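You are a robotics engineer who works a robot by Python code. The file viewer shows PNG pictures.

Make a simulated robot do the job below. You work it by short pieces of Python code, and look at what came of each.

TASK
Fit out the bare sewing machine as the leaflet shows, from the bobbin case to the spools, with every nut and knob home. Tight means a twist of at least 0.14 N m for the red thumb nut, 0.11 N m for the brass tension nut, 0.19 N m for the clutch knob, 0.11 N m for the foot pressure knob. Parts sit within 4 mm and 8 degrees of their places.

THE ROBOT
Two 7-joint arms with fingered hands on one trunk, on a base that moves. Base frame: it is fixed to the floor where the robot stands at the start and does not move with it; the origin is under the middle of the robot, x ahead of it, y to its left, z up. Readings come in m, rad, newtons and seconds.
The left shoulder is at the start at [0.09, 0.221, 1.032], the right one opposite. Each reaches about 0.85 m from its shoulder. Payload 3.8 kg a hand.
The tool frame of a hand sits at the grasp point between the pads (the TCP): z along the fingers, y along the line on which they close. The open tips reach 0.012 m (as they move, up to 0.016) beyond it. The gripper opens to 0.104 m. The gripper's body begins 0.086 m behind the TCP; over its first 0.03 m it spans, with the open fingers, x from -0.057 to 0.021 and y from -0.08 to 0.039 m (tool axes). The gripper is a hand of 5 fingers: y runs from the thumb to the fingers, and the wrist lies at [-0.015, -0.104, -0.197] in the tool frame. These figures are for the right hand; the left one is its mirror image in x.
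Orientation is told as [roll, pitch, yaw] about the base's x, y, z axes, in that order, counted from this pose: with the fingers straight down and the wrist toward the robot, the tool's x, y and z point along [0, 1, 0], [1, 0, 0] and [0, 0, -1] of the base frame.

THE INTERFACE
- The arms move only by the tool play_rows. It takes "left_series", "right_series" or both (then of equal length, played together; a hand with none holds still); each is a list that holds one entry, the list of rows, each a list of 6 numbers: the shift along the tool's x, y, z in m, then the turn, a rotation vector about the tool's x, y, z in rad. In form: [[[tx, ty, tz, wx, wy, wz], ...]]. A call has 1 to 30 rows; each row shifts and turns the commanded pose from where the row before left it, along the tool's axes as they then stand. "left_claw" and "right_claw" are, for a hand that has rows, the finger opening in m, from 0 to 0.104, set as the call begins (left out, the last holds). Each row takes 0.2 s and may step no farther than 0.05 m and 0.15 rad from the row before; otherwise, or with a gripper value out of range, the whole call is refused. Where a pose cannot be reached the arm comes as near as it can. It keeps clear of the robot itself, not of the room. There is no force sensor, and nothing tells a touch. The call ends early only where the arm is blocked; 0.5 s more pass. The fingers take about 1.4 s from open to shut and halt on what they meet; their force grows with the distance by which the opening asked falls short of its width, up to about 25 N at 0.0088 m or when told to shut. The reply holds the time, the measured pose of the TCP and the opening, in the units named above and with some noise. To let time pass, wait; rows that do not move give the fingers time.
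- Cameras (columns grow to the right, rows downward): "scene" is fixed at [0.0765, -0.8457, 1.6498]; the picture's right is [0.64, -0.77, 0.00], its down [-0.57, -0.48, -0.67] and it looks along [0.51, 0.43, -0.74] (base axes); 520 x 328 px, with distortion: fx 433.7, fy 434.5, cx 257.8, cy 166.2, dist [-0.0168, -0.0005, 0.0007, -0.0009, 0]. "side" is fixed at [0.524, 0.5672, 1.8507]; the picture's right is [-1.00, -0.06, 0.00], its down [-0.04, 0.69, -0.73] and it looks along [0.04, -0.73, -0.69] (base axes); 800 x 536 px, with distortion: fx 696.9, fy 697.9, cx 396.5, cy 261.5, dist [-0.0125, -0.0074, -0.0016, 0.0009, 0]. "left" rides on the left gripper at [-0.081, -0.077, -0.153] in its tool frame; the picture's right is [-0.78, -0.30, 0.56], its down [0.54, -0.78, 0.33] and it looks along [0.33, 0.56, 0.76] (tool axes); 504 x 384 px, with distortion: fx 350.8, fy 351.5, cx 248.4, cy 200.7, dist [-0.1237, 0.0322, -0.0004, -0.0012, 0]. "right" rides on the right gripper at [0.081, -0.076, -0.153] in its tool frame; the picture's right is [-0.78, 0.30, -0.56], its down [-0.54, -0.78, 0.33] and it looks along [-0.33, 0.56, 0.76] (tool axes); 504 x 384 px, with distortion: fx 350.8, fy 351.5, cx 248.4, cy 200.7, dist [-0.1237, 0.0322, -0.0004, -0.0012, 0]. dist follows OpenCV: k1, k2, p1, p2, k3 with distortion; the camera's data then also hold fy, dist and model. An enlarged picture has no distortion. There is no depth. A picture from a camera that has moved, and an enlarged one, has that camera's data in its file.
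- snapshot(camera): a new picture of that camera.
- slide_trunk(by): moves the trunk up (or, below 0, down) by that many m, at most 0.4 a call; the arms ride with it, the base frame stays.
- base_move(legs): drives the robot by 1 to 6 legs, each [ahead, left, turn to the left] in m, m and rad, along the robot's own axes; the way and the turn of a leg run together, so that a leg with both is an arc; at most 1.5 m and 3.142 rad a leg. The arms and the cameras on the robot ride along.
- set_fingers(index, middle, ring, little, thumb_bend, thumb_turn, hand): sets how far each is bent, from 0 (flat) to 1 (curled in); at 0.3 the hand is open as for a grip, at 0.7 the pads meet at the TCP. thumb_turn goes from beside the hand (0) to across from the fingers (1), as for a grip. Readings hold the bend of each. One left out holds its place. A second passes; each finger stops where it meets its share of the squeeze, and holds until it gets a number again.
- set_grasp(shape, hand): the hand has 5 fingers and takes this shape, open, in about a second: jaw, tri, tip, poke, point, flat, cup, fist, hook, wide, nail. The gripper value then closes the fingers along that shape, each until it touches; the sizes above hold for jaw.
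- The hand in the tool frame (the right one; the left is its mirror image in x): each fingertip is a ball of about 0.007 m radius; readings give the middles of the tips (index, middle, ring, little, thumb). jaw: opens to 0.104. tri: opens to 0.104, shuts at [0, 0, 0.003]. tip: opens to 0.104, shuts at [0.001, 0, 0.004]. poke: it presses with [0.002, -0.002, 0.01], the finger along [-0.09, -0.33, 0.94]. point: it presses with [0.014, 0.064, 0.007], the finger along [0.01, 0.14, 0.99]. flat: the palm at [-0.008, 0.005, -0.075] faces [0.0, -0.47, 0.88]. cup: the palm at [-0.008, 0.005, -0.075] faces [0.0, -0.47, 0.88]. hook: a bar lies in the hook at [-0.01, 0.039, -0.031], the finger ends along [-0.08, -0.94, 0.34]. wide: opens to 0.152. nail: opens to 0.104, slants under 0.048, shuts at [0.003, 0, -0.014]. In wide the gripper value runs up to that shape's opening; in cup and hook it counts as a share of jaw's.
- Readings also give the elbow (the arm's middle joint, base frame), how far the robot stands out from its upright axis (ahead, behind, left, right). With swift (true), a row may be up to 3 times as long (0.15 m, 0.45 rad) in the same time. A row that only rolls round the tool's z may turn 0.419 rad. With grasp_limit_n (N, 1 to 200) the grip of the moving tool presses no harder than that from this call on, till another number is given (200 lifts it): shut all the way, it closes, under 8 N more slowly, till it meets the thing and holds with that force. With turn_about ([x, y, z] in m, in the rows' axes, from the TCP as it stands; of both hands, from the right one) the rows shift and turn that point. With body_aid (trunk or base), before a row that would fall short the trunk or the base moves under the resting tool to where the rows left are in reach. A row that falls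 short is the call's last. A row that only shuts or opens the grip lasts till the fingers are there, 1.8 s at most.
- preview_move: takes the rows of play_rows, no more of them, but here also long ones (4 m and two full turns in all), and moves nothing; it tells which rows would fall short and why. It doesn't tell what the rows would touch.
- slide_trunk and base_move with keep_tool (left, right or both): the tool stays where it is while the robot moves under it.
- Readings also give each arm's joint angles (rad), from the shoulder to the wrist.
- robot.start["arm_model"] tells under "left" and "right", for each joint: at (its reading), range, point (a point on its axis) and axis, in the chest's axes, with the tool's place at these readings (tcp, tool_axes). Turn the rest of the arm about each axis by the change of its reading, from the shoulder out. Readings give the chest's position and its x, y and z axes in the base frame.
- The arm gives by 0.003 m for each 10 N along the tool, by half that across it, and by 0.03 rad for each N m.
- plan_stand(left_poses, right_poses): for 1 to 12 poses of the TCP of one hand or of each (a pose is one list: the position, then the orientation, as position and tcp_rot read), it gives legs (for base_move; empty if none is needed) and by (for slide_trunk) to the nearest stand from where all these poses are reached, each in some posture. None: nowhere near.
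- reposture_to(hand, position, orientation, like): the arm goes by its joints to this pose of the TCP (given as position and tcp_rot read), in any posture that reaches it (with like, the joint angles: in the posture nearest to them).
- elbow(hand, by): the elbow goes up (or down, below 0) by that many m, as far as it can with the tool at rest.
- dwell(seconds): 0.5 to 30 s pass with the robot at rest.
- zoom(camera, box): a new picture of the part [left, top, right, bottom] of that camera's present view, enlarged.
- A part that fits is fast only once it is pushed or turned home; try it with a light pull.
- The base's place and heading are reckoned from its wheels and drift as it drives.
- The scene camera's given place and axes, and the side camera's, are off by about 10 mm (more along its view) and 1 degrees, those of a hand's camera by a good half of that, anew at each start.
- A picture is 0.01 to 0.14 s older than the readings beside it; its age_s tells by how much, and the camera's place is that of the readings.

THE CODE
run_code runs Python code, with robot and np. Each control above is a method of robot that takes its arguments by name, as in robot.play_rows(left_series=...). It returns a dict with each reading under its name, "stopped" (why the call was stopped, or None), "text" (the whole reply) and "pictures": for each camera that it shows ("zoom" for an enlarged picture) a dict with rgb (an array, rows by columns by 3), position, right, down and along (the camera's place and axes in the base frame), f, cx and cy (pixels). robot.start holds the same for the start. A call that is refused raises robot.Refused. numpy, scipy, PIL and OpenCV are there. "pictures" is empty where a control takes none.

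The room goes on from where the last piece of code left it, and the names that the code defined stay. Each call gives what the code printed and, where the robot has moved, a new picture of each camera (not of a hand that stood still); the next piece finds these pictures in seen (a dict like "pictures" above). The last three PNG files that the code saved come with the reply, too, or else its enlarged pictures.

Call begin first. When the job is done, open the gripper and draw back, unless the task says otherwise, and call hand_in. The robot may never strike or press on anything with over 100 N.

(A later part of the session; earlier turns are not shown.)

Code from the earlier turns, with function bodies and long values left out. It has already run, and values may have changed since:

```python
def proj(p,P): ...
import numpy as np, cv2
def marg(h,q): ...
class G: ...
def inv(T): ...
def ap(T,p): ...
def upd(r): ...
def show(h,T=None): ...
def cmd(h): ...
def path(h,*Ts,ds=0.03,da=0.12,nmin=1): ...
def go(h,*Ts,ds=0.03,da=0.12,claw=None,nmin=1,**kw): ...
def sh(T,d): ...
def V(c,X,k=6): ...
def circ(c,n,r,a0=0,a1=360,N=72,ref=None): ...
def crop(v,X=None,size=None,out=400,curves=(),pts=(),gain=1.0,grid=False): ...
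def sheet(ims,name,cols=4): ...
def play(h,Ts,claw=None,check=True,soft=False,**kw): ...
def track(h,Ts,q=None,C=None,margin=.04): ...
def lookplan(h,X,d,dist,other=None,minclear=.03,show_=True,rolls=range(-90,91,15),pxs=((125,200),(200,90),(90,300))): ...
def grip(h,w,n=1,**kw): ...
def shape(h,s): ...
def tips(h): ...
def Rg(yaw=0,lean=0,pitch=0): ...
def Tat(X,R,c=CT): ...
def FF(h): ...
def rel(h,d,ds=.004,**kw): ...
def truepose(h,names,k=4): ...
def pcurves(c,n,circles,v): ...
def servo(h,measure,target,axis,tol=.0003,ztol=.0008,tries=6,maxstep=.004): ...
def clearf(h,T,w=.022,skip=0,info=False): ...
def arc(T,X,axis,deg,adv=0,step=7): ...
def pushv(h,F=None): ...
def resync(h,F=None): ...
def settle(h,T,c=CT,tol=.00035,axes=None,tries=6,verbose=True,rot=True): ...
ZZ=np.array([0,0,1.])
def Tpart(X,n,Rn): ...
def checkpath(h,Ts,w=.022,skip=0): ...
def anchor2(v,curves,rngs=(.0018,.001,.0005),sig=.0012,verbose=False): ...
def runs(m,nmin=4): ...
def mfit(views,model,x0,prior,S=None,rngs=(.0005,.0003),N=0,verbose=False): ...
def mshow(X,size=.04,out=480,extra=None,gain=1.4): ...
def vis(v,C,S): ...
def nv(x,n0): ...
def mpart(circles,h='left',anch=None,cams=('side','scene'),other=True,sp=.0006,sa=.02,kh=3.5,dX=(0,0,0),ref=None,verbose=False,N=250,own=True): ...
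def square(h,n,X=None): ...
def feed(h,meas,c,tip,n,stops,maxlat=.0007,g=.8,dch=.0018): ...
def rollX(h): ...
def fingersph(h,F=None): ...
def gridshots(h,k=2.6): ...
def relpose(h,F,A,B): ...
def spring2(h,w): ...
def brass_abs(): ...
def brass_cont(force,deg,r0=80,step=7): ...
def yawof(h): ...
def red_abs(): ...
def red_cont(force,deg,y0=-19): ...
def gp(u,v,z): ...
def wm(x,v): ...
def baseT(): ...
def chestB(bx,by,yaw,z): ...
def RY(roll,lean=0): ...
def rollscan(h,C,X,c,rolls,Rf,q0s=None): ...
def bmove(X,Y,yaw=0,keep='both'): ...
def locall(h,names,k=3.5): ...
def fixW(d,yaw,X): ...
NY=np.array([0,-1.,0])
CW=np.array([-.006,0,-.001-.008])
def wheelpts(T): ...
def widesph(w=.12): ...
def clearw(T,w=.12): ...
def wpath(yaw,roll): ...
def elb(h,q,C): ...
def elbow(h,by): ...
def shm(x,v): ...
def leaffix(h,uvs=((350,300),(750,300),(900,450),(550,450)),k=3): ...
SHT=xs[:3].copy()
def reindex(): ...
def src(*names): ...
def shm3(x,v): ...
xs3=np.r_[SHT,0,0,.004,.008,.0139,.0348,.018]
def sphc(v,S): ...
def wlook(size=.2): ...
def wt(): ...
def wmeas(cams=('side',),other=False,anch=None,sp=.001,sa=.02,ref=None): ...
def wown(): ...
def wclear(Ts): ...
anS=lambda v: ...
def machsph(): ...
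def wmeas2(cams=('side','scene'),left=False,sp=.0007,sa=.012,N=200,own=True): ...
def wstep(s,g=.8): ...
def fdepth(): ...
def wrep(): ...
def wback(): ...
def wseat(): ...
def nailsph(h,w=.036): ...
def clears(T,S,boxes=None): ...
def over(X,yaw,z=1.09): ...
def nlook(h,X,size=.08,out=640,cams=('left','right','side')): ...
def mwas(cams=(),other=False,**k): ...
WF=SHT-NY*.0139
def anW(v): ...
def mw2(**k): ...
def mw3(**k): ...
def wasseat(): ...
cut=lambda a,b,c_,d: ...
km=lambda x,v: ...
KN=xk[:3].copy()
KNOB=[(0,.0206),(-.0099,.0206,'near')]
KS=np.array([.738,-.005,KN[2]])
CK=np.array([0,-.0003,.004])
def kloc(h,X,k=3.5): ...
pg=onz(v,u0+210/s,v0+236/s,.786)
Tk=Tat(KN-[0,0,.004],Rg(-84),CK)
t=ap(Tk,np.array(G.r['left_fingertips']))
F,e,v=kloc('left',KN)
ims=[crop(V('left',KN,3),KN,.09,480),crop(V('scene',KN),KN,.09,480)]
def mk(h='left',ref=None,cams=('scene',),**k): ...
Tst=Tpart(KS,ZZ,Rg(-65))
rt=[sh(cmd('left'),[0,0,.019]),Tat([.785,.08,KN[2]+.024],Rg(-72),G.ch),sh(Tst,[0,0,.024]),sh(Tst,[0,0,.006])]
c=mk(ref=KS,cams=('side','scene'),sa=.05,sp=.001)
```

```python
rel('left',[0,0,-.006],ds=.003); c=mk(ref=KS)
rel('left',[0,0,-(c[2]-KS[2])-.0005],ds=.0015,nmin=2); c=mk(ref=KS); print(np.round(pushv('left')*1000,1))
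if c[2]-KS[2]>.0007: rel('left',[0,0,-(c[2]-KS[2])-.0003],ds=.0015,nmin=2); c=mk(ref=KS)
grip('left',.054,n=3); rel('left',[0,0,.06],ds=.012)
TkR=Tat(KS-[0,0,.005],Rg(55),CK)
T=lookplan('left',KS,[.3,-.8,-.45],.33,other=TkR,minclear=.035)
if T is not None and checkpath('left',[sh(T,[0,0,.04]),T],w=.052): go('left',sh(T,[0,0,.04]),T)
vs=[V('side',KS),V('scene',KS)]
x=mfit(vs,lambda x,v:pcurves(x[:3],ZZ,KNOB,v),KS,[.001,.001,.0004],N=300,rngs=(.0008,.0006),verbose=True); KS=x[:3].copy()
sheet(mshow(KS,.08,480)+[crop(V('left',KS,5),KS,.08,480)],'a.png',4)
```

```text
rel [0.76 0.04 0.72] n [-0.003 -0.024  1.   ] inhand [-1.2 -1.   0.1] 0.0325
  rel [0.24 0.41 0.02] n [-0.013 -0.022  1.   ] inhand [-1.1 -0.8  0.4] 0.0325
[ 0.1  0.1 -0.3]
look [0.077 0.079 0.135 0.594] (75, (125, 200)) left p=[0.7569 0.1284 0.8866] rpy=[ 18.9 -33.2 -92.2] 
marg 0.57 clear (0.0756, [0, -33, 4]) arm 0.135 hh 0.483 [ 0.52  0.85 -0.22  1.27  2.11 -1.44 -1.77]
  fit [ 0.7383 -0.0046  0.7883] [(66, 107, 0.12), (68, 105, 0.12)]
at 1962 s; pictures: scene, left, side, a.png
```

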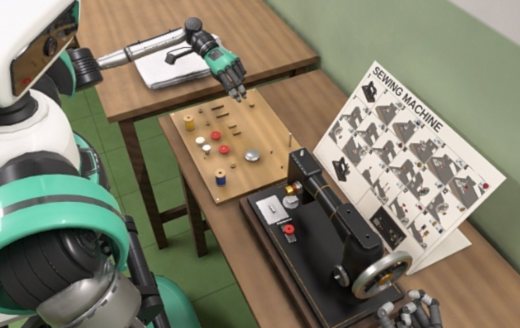

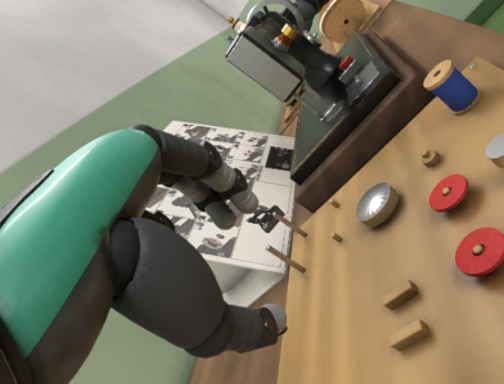

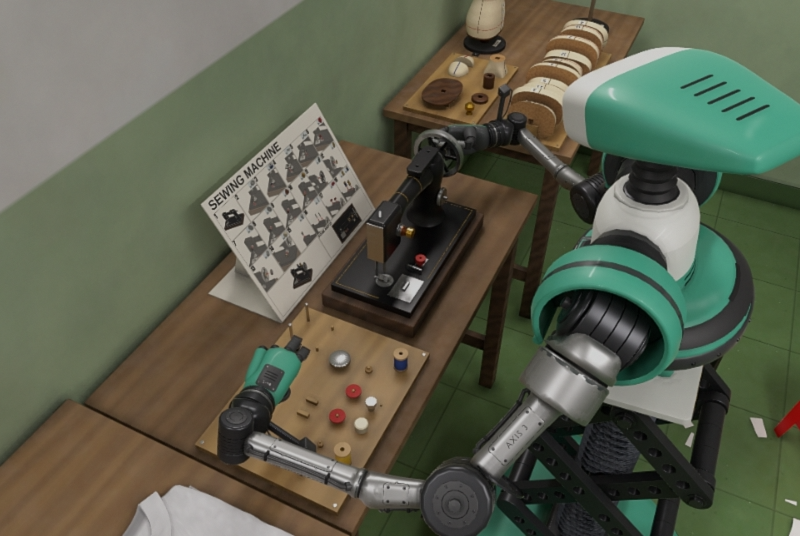

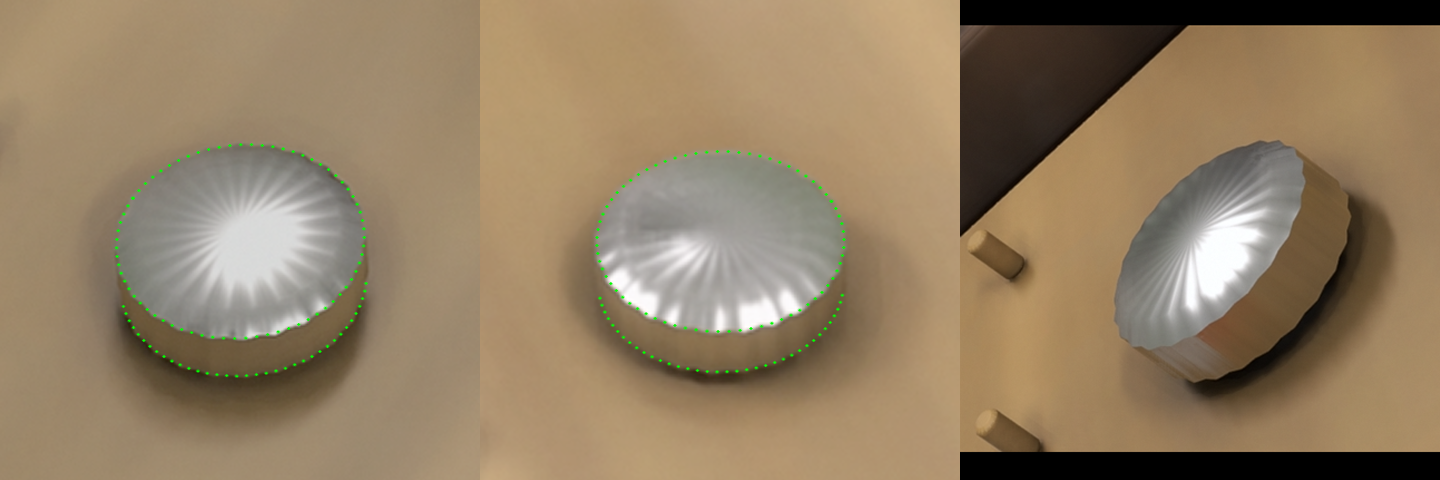

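```python
go('right',Tat([.7535,-.60,.98],RY(10),CW))
shape('right','tri'); grip('right',.052,n=2,grasp_limit_n=10); upd(robot.dwell(seconds=.5)); print(tips('right'))
TkR=Tat(KS-[0,0,.005],Rg(50),CK)
rt=over(KS,55)+[sh(TkR,[0,0,.08]),sh(TkR,[0,0,.025])]
assert checkpath('right',rt,w=.052); go('right',*rt); print(show('right'))
F,e,v=kloc('right',KS)
F2,e2=truepose('right',['felt1','felt2'],k=3.5)
go('right',sh(TkR,-e+[0,0,.012]),ds=.008); settle('right',sh(TkR,-e+[0,0,.012]),c=CK,tol=.0006,tries=2)
sheet(nlook('right',KS,.1),'a.png',3)
```

```text
[[8.1, 33.4, 4.9], [-9.0, 32.9, 4.1], [-25.4, -6.8, -54.6], [-37.2, -8.5, -61.5], [-0.1, -34.4, 3.5]]
marg 0.32 clear (0.0234, [0, -33, 4]) arm 0.052 hh 0.049 [ 1.02  0.08 -1.2   1.37  0.68 -1.06  0.28]
right p=[ 0.7405 -0.0059  0.8115] rpy=[-0.   0.1 49.8] w=0.0515 q=[ 1.    0.08 -1.18  1.37  0.67 -1.06  0.27]
  anch right [0.73 0.07 0.42] 65 110
  loc [ 0.48 -0.04  0.67] [-0.02  0.    0.  ] [(72, 72), (72, 72)]
settled 2 [-0.37 -0.57 -0.98] [-0.05  0.07 -0.28]
at 1975 s; pictures: scene, right, side, a.png
```

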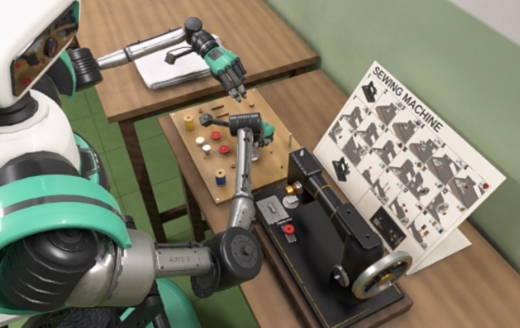

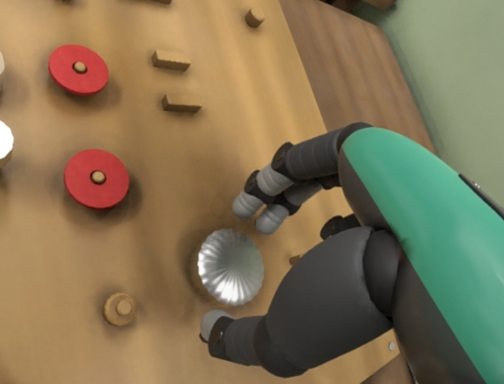

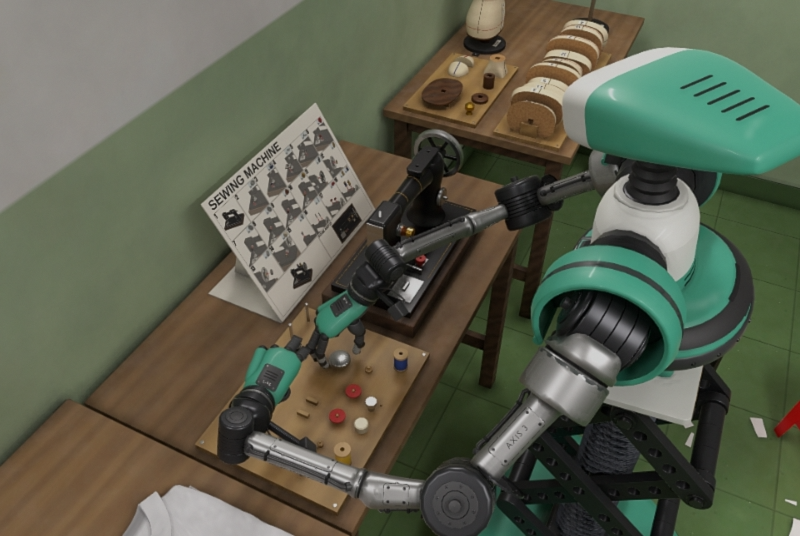

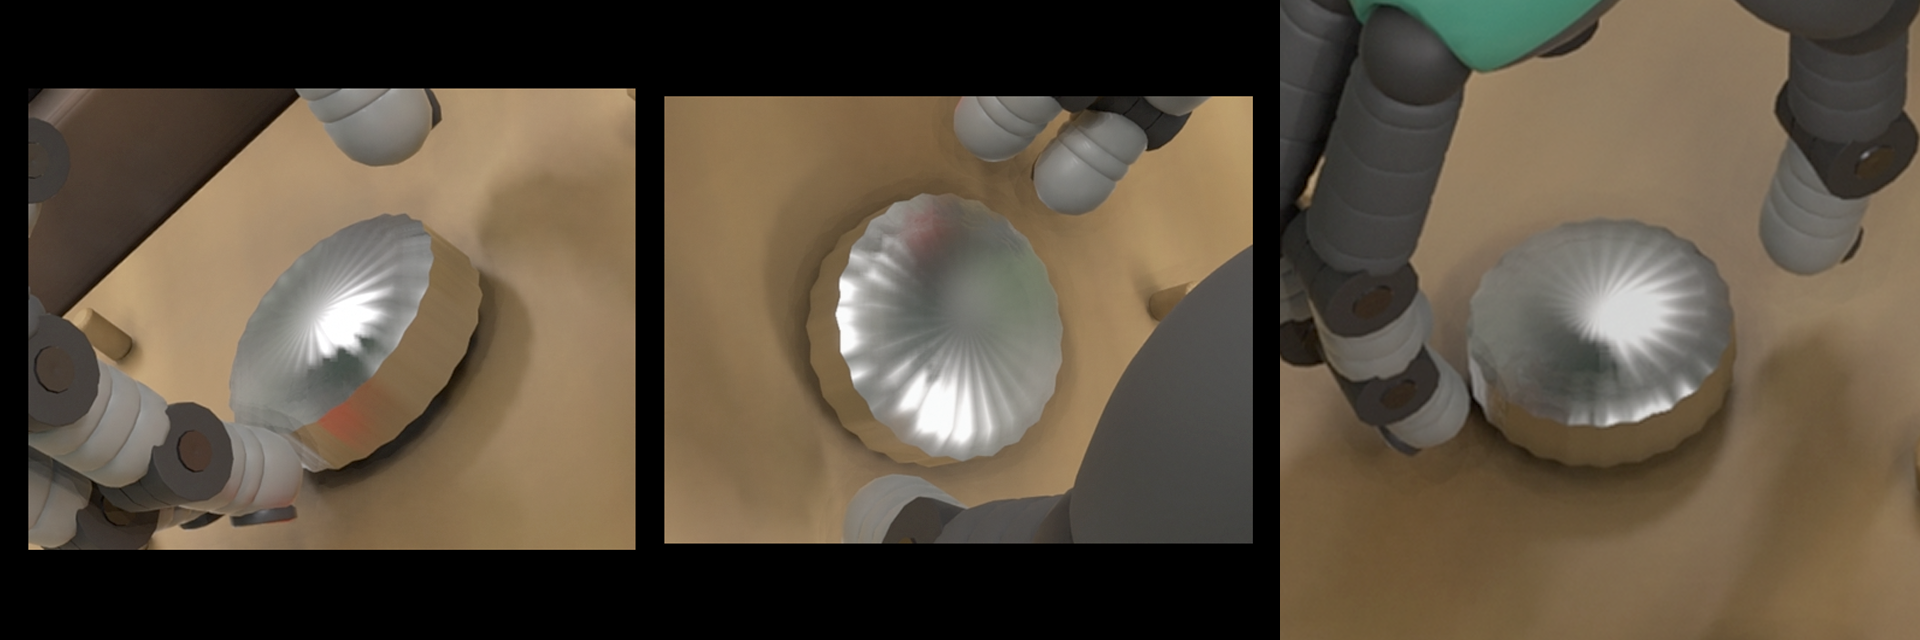

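```python
e=np.array([.0006,0,.0005]); TkR=Tat(KS-[0,0,.0047],Rg(50),CK)
go('right',sh(TkR,-e+[0,0,.0015]),ds=.004); settle('right',sh(TkR,-e),c=CK,tol=.0005,tries=4)
grip('right',0,grasp_limit_n=10); upd(robot.dwell(seconds=.5)); print(tips('right'),G.r['right_grip_width'])
G.ch=ap(inv(FF('right')),KS); G.nh=np.array([0,0,-1.])
c=mk('right',ref=KS,cams=('side',))
rel('right',[0,0,.006],ds=.002); c=mk('right',ref=KS,cams=('side',)); upd(robot.dwell(seconds=3)); c=mk('right',ref=KS,cams=('side',)); print(tips('right'))
sheet(mshow(c,.09,640)+[crop(V('left',c,4),c,.09,640)],'a.png',3)
```

```text
settled 1 [-0.08  0.24  0.16] [-0.06  0.14  0.25]
[[9.0, 21.9, 3.9], [-8.9, 23.4, 2.6], [-24.8, -6.7, -64.2], [-36.0, -7.2, -68.9], [-0.2, -27.2, 3.3]] 0.0347
  rel [-0.85 -1.03 -0.66] n [-0.011 -0.005  1.   ] inhand [-0.4 -1.2 -0.8] 0.0347
  rel [-0.71 -0.16  5.16] n [ 0.007 -0.03   1.   ] inhand [-0.3 -1.4 -1.1] 0.0345
  rel [-1.18 -0.77  5.57] n [ 0.033 -0.025  0.999] inhand [-0.2 -1.7 -1.6] 0.0338
[[9.0, 21.9, 3.9], [-8.9, 22.8, 3.3], [-25.5, -3.9, -64.2], [-36.8, -5.3, -70.4], [0.5, -26.1, 3.1]]
at 1983 s; pictures: scene, right, side, a.png
```

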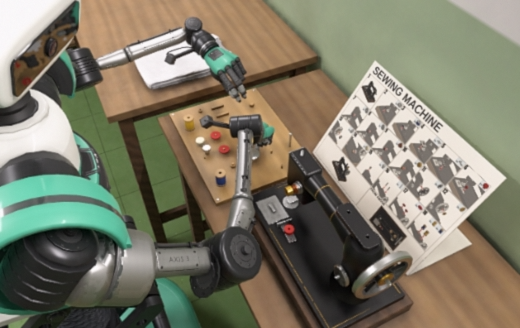

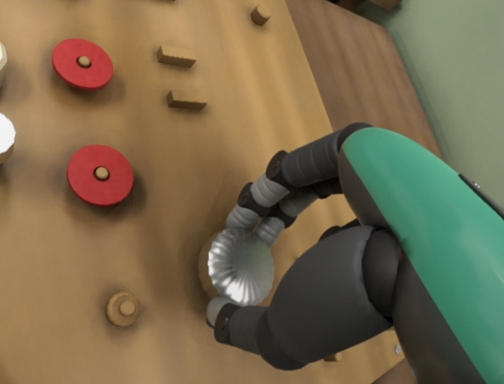

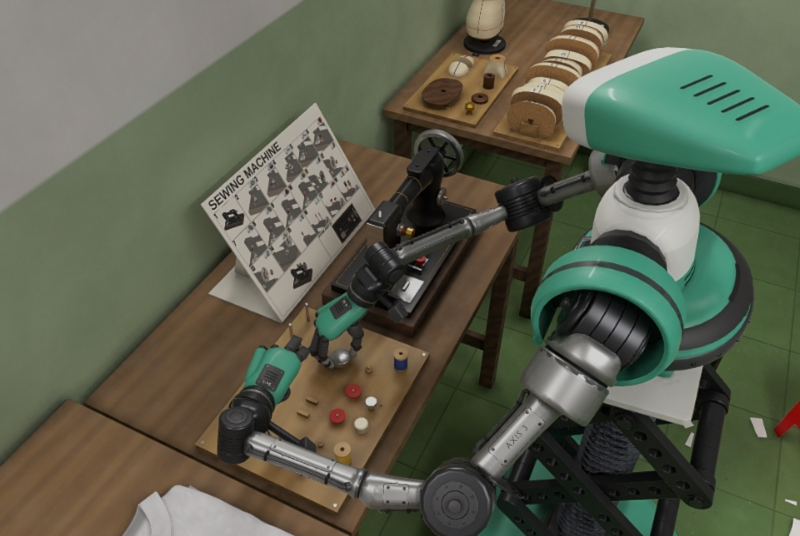

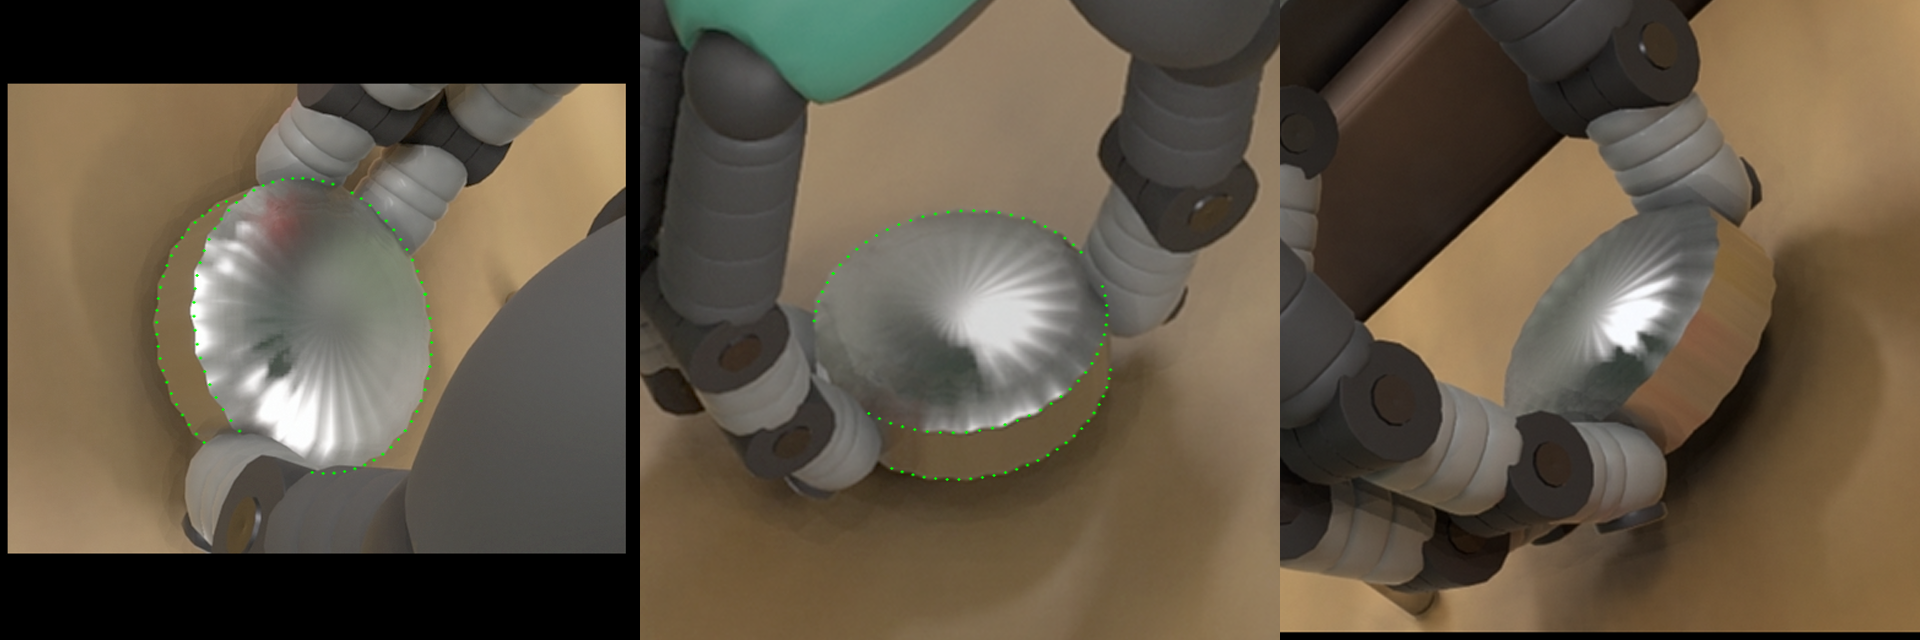

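```python
Tf=Tpart(SHT+NY*.06+[0,0,.07],NY,RY(0))
rt=[sh(cmd('right'),[0,0,.06])]+over(KS,55)[::-1]+[Tf]
assert checkpath('right',rt,w=.04)
go('right',*rt[:3],ds=.025,da=.1); c=mk('right',cams=(),sa=.04); print(np.round(G.nh,3))
go('right',*rt[3:],ds=.025,da=.1); c=mk('right',cams=('scene',),sa=.04,sp=.001); print(np.round(G.nh,3),tips('right'),np.round(G.r['right_joint angles'],2))
sheet(mshow(c,.08,640)+[crop(V('side',c),c,.08,640,gain=1.6)],'a.png',3)
for ro in (-40,-30,-20,0,20,40,50,60,70,80):
    T=Tpart(SHT+NY*.004,NY,RY(ro)); qs=track('right',path('right',Tpart(SHT+NY*.03,NY,RY(0)),T))
    print(ro,None if qs is None else round(marg('right',qs[-1]),2),clearf('right',T,.05,.03,True))
```

```text
marg 0.31 clear (0.0568, [0, 27, 4]) arm 0.054 hh 0.054 [ 0.57  0.66  0.48  1.05  1.85 -1.62  0.17]
  rel [ 704.67 -322.63 1085.57] n [-0.005 -0.348  0.937] inhand [ 0.8 -1.9 -1.1] 0.0332
[-0.002 -0.003 -1.   ]
  rel [ 753.48 -587.37 1021.28] n [-0.009 -0.999  0.051] inhand [ 0.4 -1.4 -0.4] 0.0318
[ 0.013 -0.011 -1.   ] [[8.9, 22.0, 5.2], [-8.9, 21.5, 2.9], [-26.3, -4.6, -65.3], [-36.8, -5.3, -70.4], [-0.2, -26.2, 2.6]] [ 0.52  0.71  0.4   1.06  1.96 -1.56  0.15]
-40 0.21 (-0.0001, [0, -32, 4])
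-30 0.31 (0.0022, [0, -32, 4])
-20 0.4 (0.0045, [0, -32, 4])
0 0.52 (0.005, [0, 32, 4])
20 0.55 (0.0048, [0, -32, 4])
40 0.5 (0.0001, [0, -32, 4])
50 0.45 (-0.0001, [0, -32, 4])
60 0.38 (0.0021, [0, -32, 4])
70 0.29 (0.0044, [0, -32, 4])
80 0.19 (0.005, [0, 32, 4])
at 1991 s; pictures: scene, right, side, a.png
```

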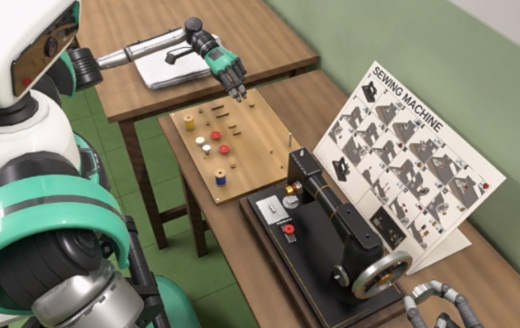

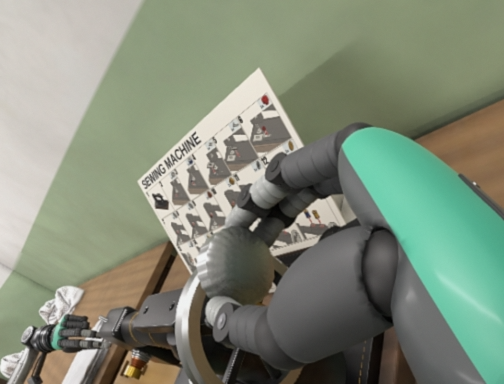

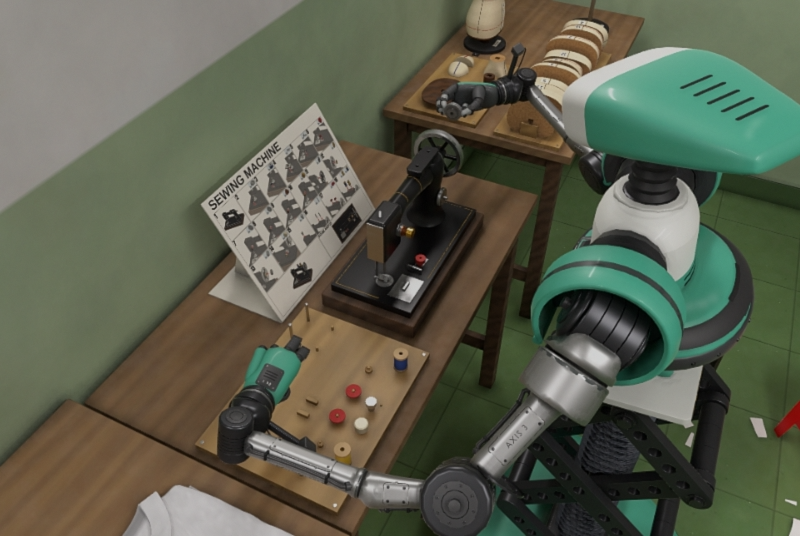

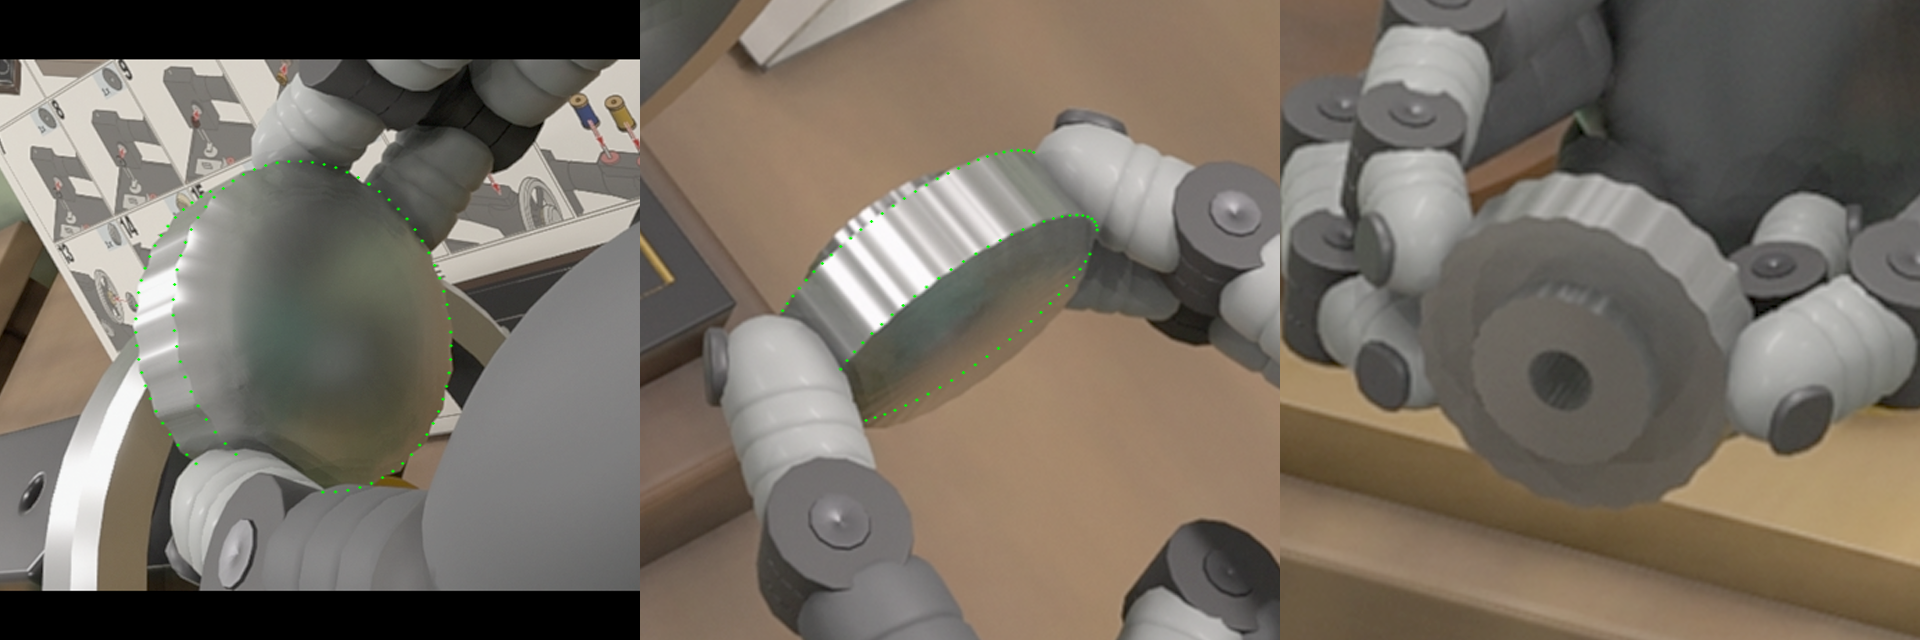

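```python
vsd=V('side',c)
x=mfit([vsd]+G.m[0],lambda x,v:pcurves(x[:3],nv(x,G.n),[(-.0099,.0206),(-x[5],x[6]),(-x[5],x[7]),(0,.0206,'near')] if v['cam']=='side' else KNOB,v),np.r_[c,0,0,.014,.012,.0043],[.0005]*3+[.0003]*2+[.0005,.0005,.0003],fingersph('right'),N=400,verbose=True)
sheet(mshow(c,.07,480),'b.png',3)
SH2=SHT+[-.0001,0,.0006]
def anK(v):
    if v['cam'] in G.FC: return None
    F=v['F']; S=fingersph('right',F); cc=ap(F,G.ch); nn=F[:3,:3]@G.nh
    S=np.vstack([S,[[*p,.007] for r in (0.005,.011,.0155) for p in circ(cc-nn*.005,nn,r,N=16)]])
    out=[]
    for C in pcurves(WF+[0,0,.0001],NY,[(0,.0478),(0,.0569),(-.0031,.05985,'near'),(-.013,.05985,'near')],v):
        q=proj(v,C); ok=vis(v,C,S)&(q[:,0]>8)&(q[:,0]<496)&(q[:,1]>8)&(q[:,1]<376)
        out+=[C[i:j] for i,j in runs(ok)]
    return out
KN2=[(0,.0206,'near'),(-.0099,.0206,'near')]
def mk2(sa=.025,sp=.0007,N=150,verbose=False):
    h='right'; X=ap(FF(h),G.ch); v=V(h,X+[0,.008,0],1.9); v=anchor2(v,anK(v),verbose=verbose); vs=[v,V('scene',X)]
    F=v['F']; n0=F[:3,:3]@G.nh
    x=mfit(vs,lambda x,v:pcurves(x[:3],nv(x,n0),KNOB if v['cam']==h else KN2,v),np.r_[ap(F,G.ch),0,0],[sp]*3+[sa/50]*2,fingersph(h,F),N=N,rngs=(.0007,.0005),verbose=verbose)
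    c,n=x[:3],nv(x,n0); G.ch=ap(inv(F),c); G.nh=F[:3,:3].T@n; G.F=F; G.c=c; G.n=n
    print('  top',np.round((c-SH2)*1000,2),'boss',np.round((c-n*.014-SH2)*1000,2),'n',np.round(n,3),'inhand',np.round(G.ch*1000,1),np.round(G.nh,3),G.r['right_grip_width'])
    return c
go('right',Tpart(SH2+NY*.04,NY,RY(-20)),Tpart(SH2+NY*.022,NY,RY(-20)),ds=.012,da=.08); c=mk2(verbose=True,sp=.001)
sheet(mshow(c+[0,.008,0],.12,640,extra=lambda v:shm3(xs3,v)[:2]+(anK(v) or [])),'a.png',3)
```

```text
fit [ 0.7532 -0.5874  1.0211  0.0004  0.0001  0.014   0.0119  0.0042] [(165, 227, 0.06), (34, 72, 0.16), (49, 66, 0.08)]
  anch right [-0.43  0.2   0.12] 112 128
  fit [ 0.7528 -0.5521  0.951   0.0004  0.    ] [(34, 89, 0.18), (55, 62, 0.08)]
  top [ -1.48 -22.88  -1.05] boss [-1.71 -8.88 -1.1 ] n [ 0.016 -1.     0.003] inhand [ 0.6 -1.7 -1.3] [ 0.007  0.008 -1.   ] 0.0321
at 1993 s; pictures: scene, right, side, b.png, a.png
```

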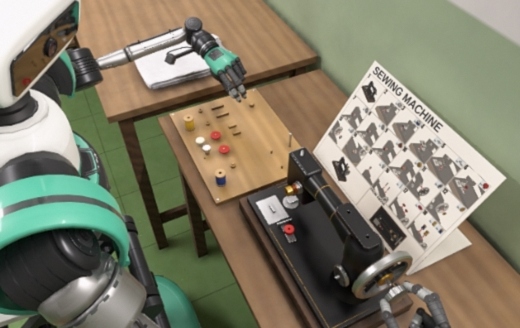

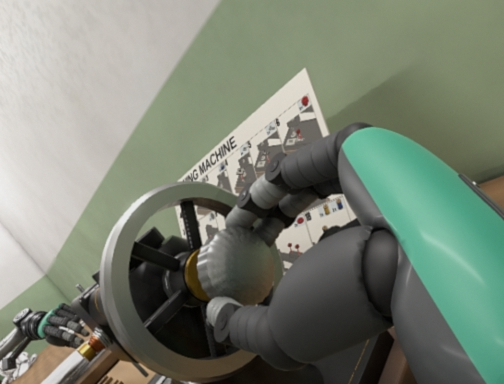

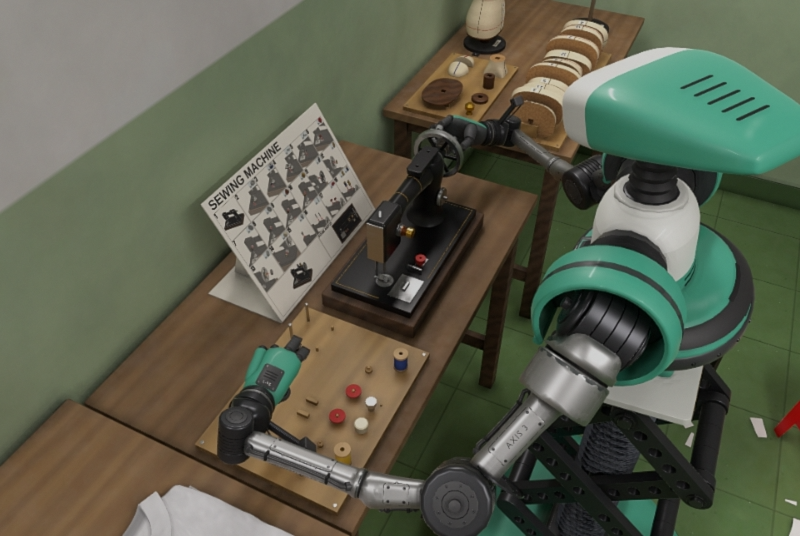

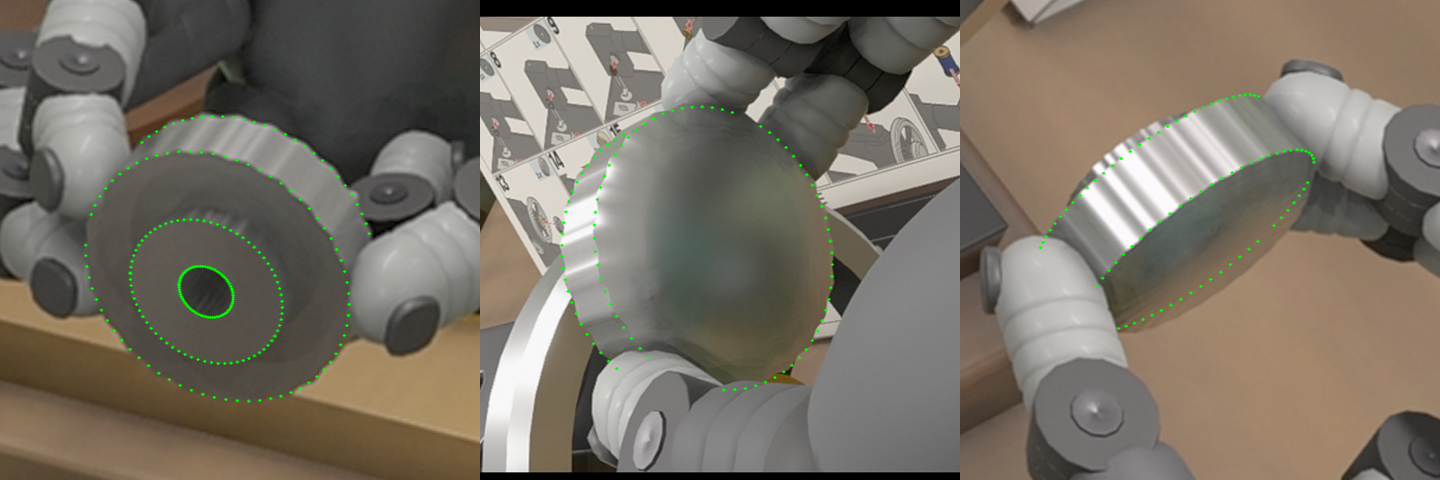

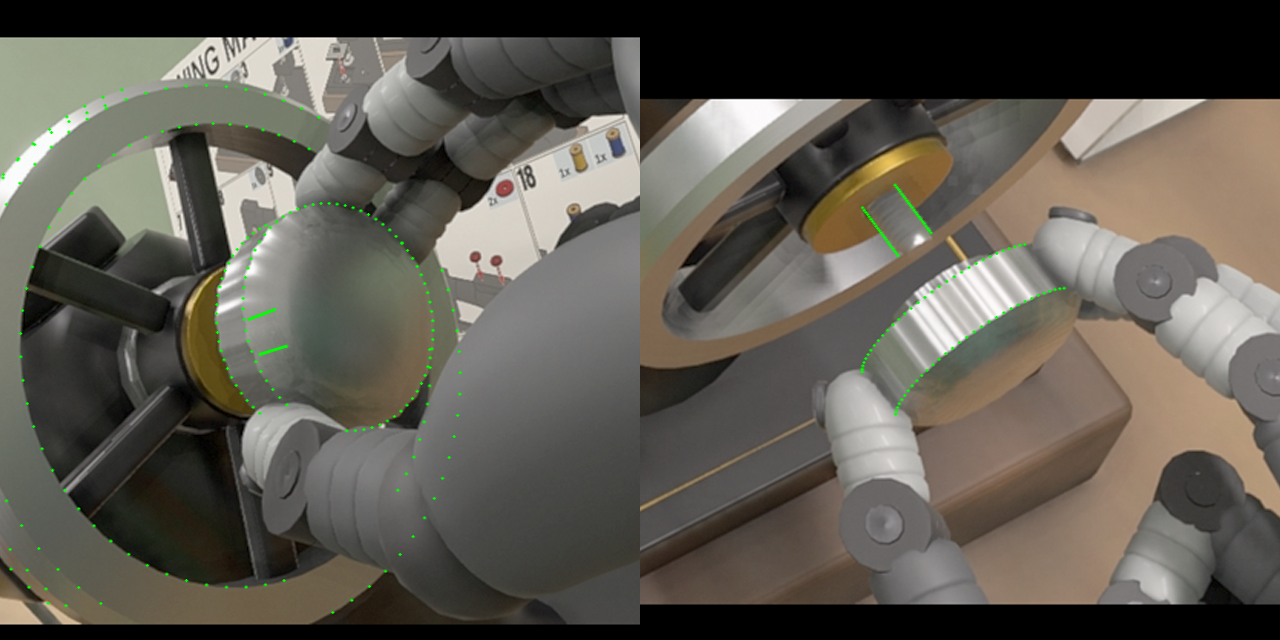

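```python
square('right',NY,SH2+NY*.0165); c=mk2()
c=servo('right',mk2,SH2+NY*.016,NY,tol=.0005,tries=4)
c,ok=feed('right',mk2,c,SH2,NY,[.0135,.0115,.0095],maxlat=.0007); print(ok,np.round(pushv('right')*1000,1))
sheet(mshow(c+[0,.008,0],.09,640,extra=lambda v:shm3(xs3,v)[:2]),'a.png',3)
```

```text
top [  0.61 -16.26  -0.42] boss [ 0.55 -2.26 -0.49] n [ 0.004 -1.     0.005] inhand [ 0.4 -1.6 -0.8] [ 0.018  0.011 -1.   ] 0.0321
  top [  0.67 -16.17  -0.41] boss [ 0.63 -2.17 -0.42] n [ 0.003 -1.     0.   ] inhand [ 0.3 -1.5 -0.7] [ 0.014  0.008 -1.   ] 0.0321
  servo 0 [ 0.67 -0.17 -0.41]
  top [  0.01 -16.22   0.19] boss [ 0.03 -2.22  0.19] n [-0.002 -1.     0.   ] inhand [ 0.4 -1.7 -1. ] [ 0.017  0.006 -1.   ] 0.0321
  servo 1 [ 0.01 -0.22  0.19]
  top [ -0.33 -13.78   0.09] boss [-0.39  0.22  0.11] n [ 0.004 -1.    -0.002] inhand [ 0.6 -2.  -1.5] [ 0.012  0.01  -1.   ] 0.0321
  top [ -0.67 -11.73   0.56] boss [-0.71  2.27  0.57] n [ 0.003 -1.    -0.   ] inhand [ 0.6 -1.9 -1.5] [ 0.014  0.01  -1.   ] 0.0321
  top [  0.22 -10.72  -0.28] boss [ 0.18  3.27 -0.26] n [ 0.002 -1.    -0.002] inhand [ 0.5 -1.8 -1.3] [ 0.014  0.008 -1.   ] 0.0321
  top [ 0.21 -9.63 -0.16] boss [ 0.24  4.37 -0.18] n [-0.002 -1.     0.001] inhand [ 0.6 -1.6 -0.7] [ 0.019  0.006 -1.   ] 0.0322
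True [0.9 0.2 0.4]
at 1997 s; pictures: scene, right, side, a.png
```

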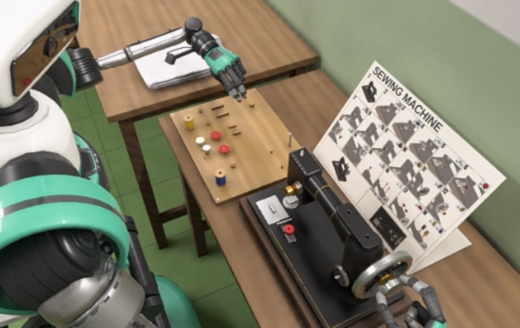

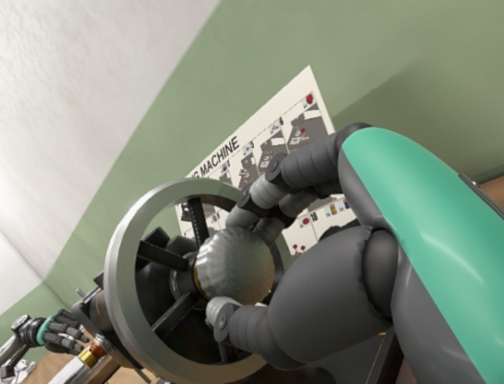

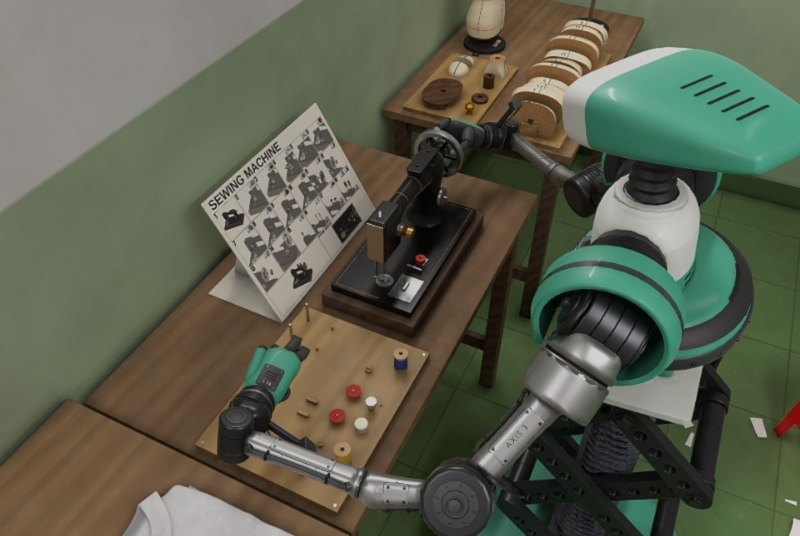

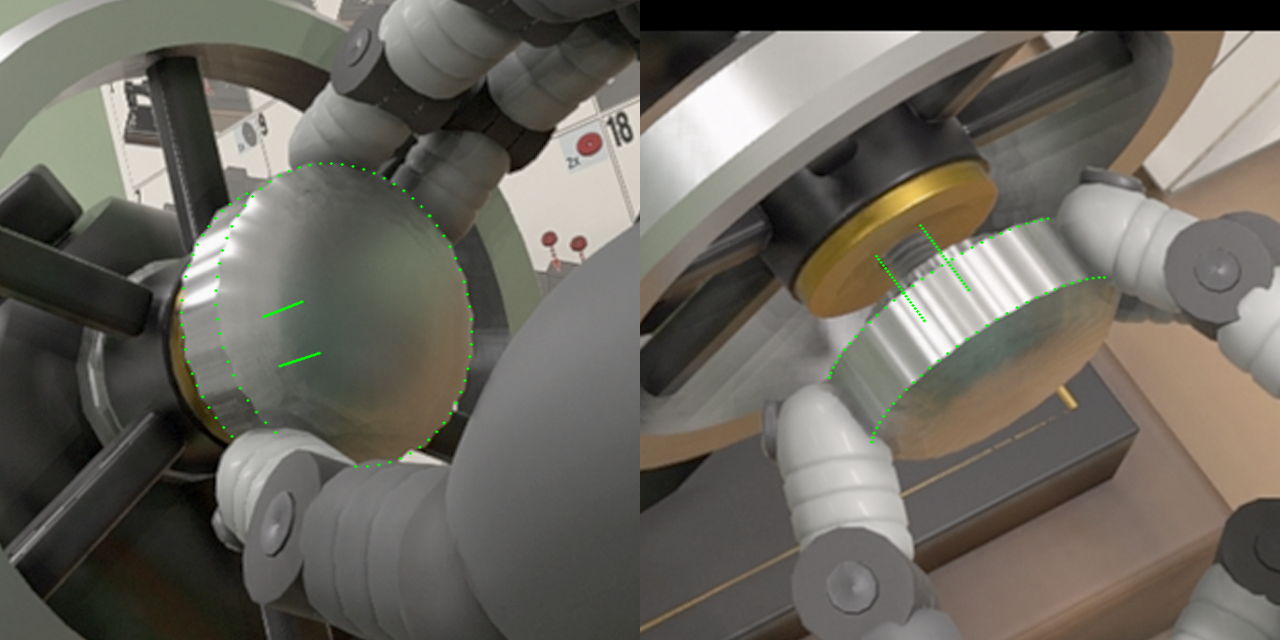

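```python
for k in range(6):
    e=G.c-SH2; y0=e[1]
    rel('right',[-e[0]*.5,.0015,-e[2]*.5],ds=.001,nmin=2); c=mk2(); pv=pushv('right'); print('     push',np.round(pv*1000,1))
    if pv[1]>.0014 or (c-SH2)[1]>-.0036: break
sheet(mshow(c+[0,.008,0],.09,640),'a.png',3)
```

```text
top [-0.45 -8.8   0.23] boss [-0.56  5.2   0.22] n [ 0.008 -1.     0.001] inhand [ 0.9 -2.2 -1.6] [ 0.013  0.015 -1.   ] 0.0321
     push [0.7 0.  0.4]
  top [-0.29 -8.49  0.21] boss [-0.33  5.51  0.2 ] n [ 0.003 -1.     0.   ] inhand [ 0.8 -2.  -1.7] [ 0.014  0.01  -1.   ] 0.0321
     push [1.  1.2 0.3]
  top [-0.26 -8.48  0.18] boss [-0.29  5.52  0.18] n [ 0.002 -1.    -0.   ] inhand [ 1.  -2.1 -2. ] [ 0.016  0.011 -1.   ] 0.0322
     push [0.9 2.2 0.6]
at 1998 s; pictures: scene, side, a.png
```

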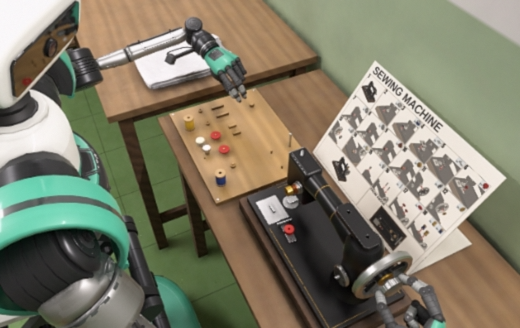

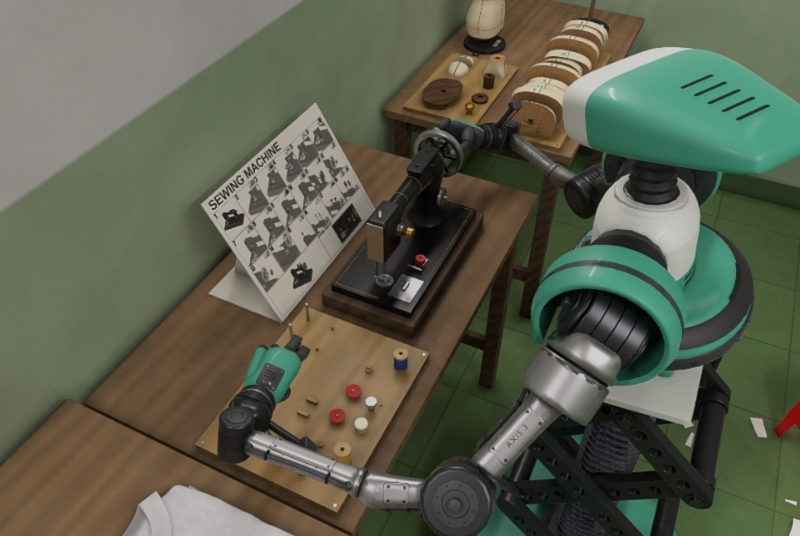

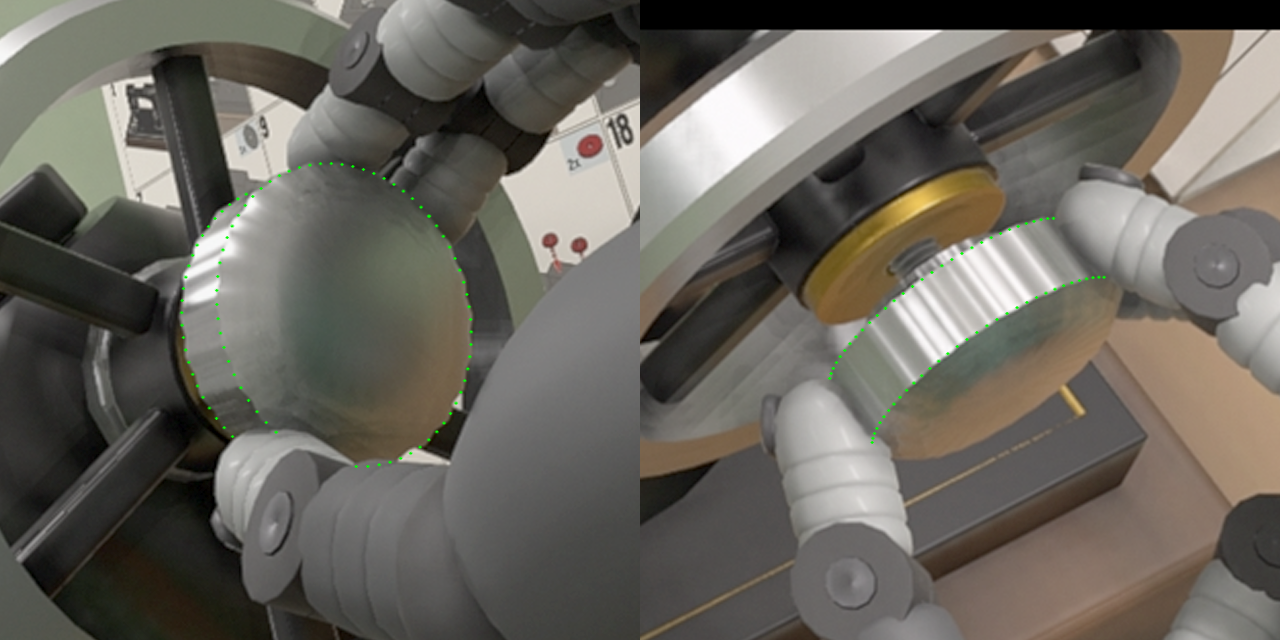

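```python
YY=np.array([0,1.,0])
def rollY(h='right',T=None):
    y=(cmd(h) if T is None else T)[:3,1]; return float(np.degrees(np.arctan2(-y[2],y[0])))
print(rollY())
rel('right',[-.0004,-.0005,-.0002],ds=.002)
for deg in (42,42):
    play('right',arc(cmd('right'),ap(cmd('right'),G.ch),YY,deg,.00015,7)); c=mk2(); print('     push',np.round(pushv('right')*1000,1),rollY(),np.round(G.r['right_joint angles'],2))
sheet(mshow(c+[0,.008,0],.09,640),'a.png',3)
```

```text
-20.003808568588042
  top [ 0.13 -8.43  0.28] boss [0.2  5.57 0.26] n [-0.005 -1.     0.002] inhand [ 0.7 -1.8 -1.8] [ 0.017  0.006 -1.   ] 0.0326
     push [-0.1  1.6 -0.5] 21.996191431411955 [ 0.35  0.68  0.31  1.23  1.87 -1.44  0.48]
  top [ 0.03 -8.23  0.19] boss [0.1  5.77 0.13] n [-0.005 -1.     0.004] inhand [ 0.9 -1.5 -1.4] [ 0.011  0.001 -1.   ] 0.0326
     push [-0.4  2.5 -0.3] 63.996191431411944 [ 0.55  0.86  0.03  1.15  1.76 -1.66  1.15]
at 2002 s; pictures: scene, right, side, a.png
```

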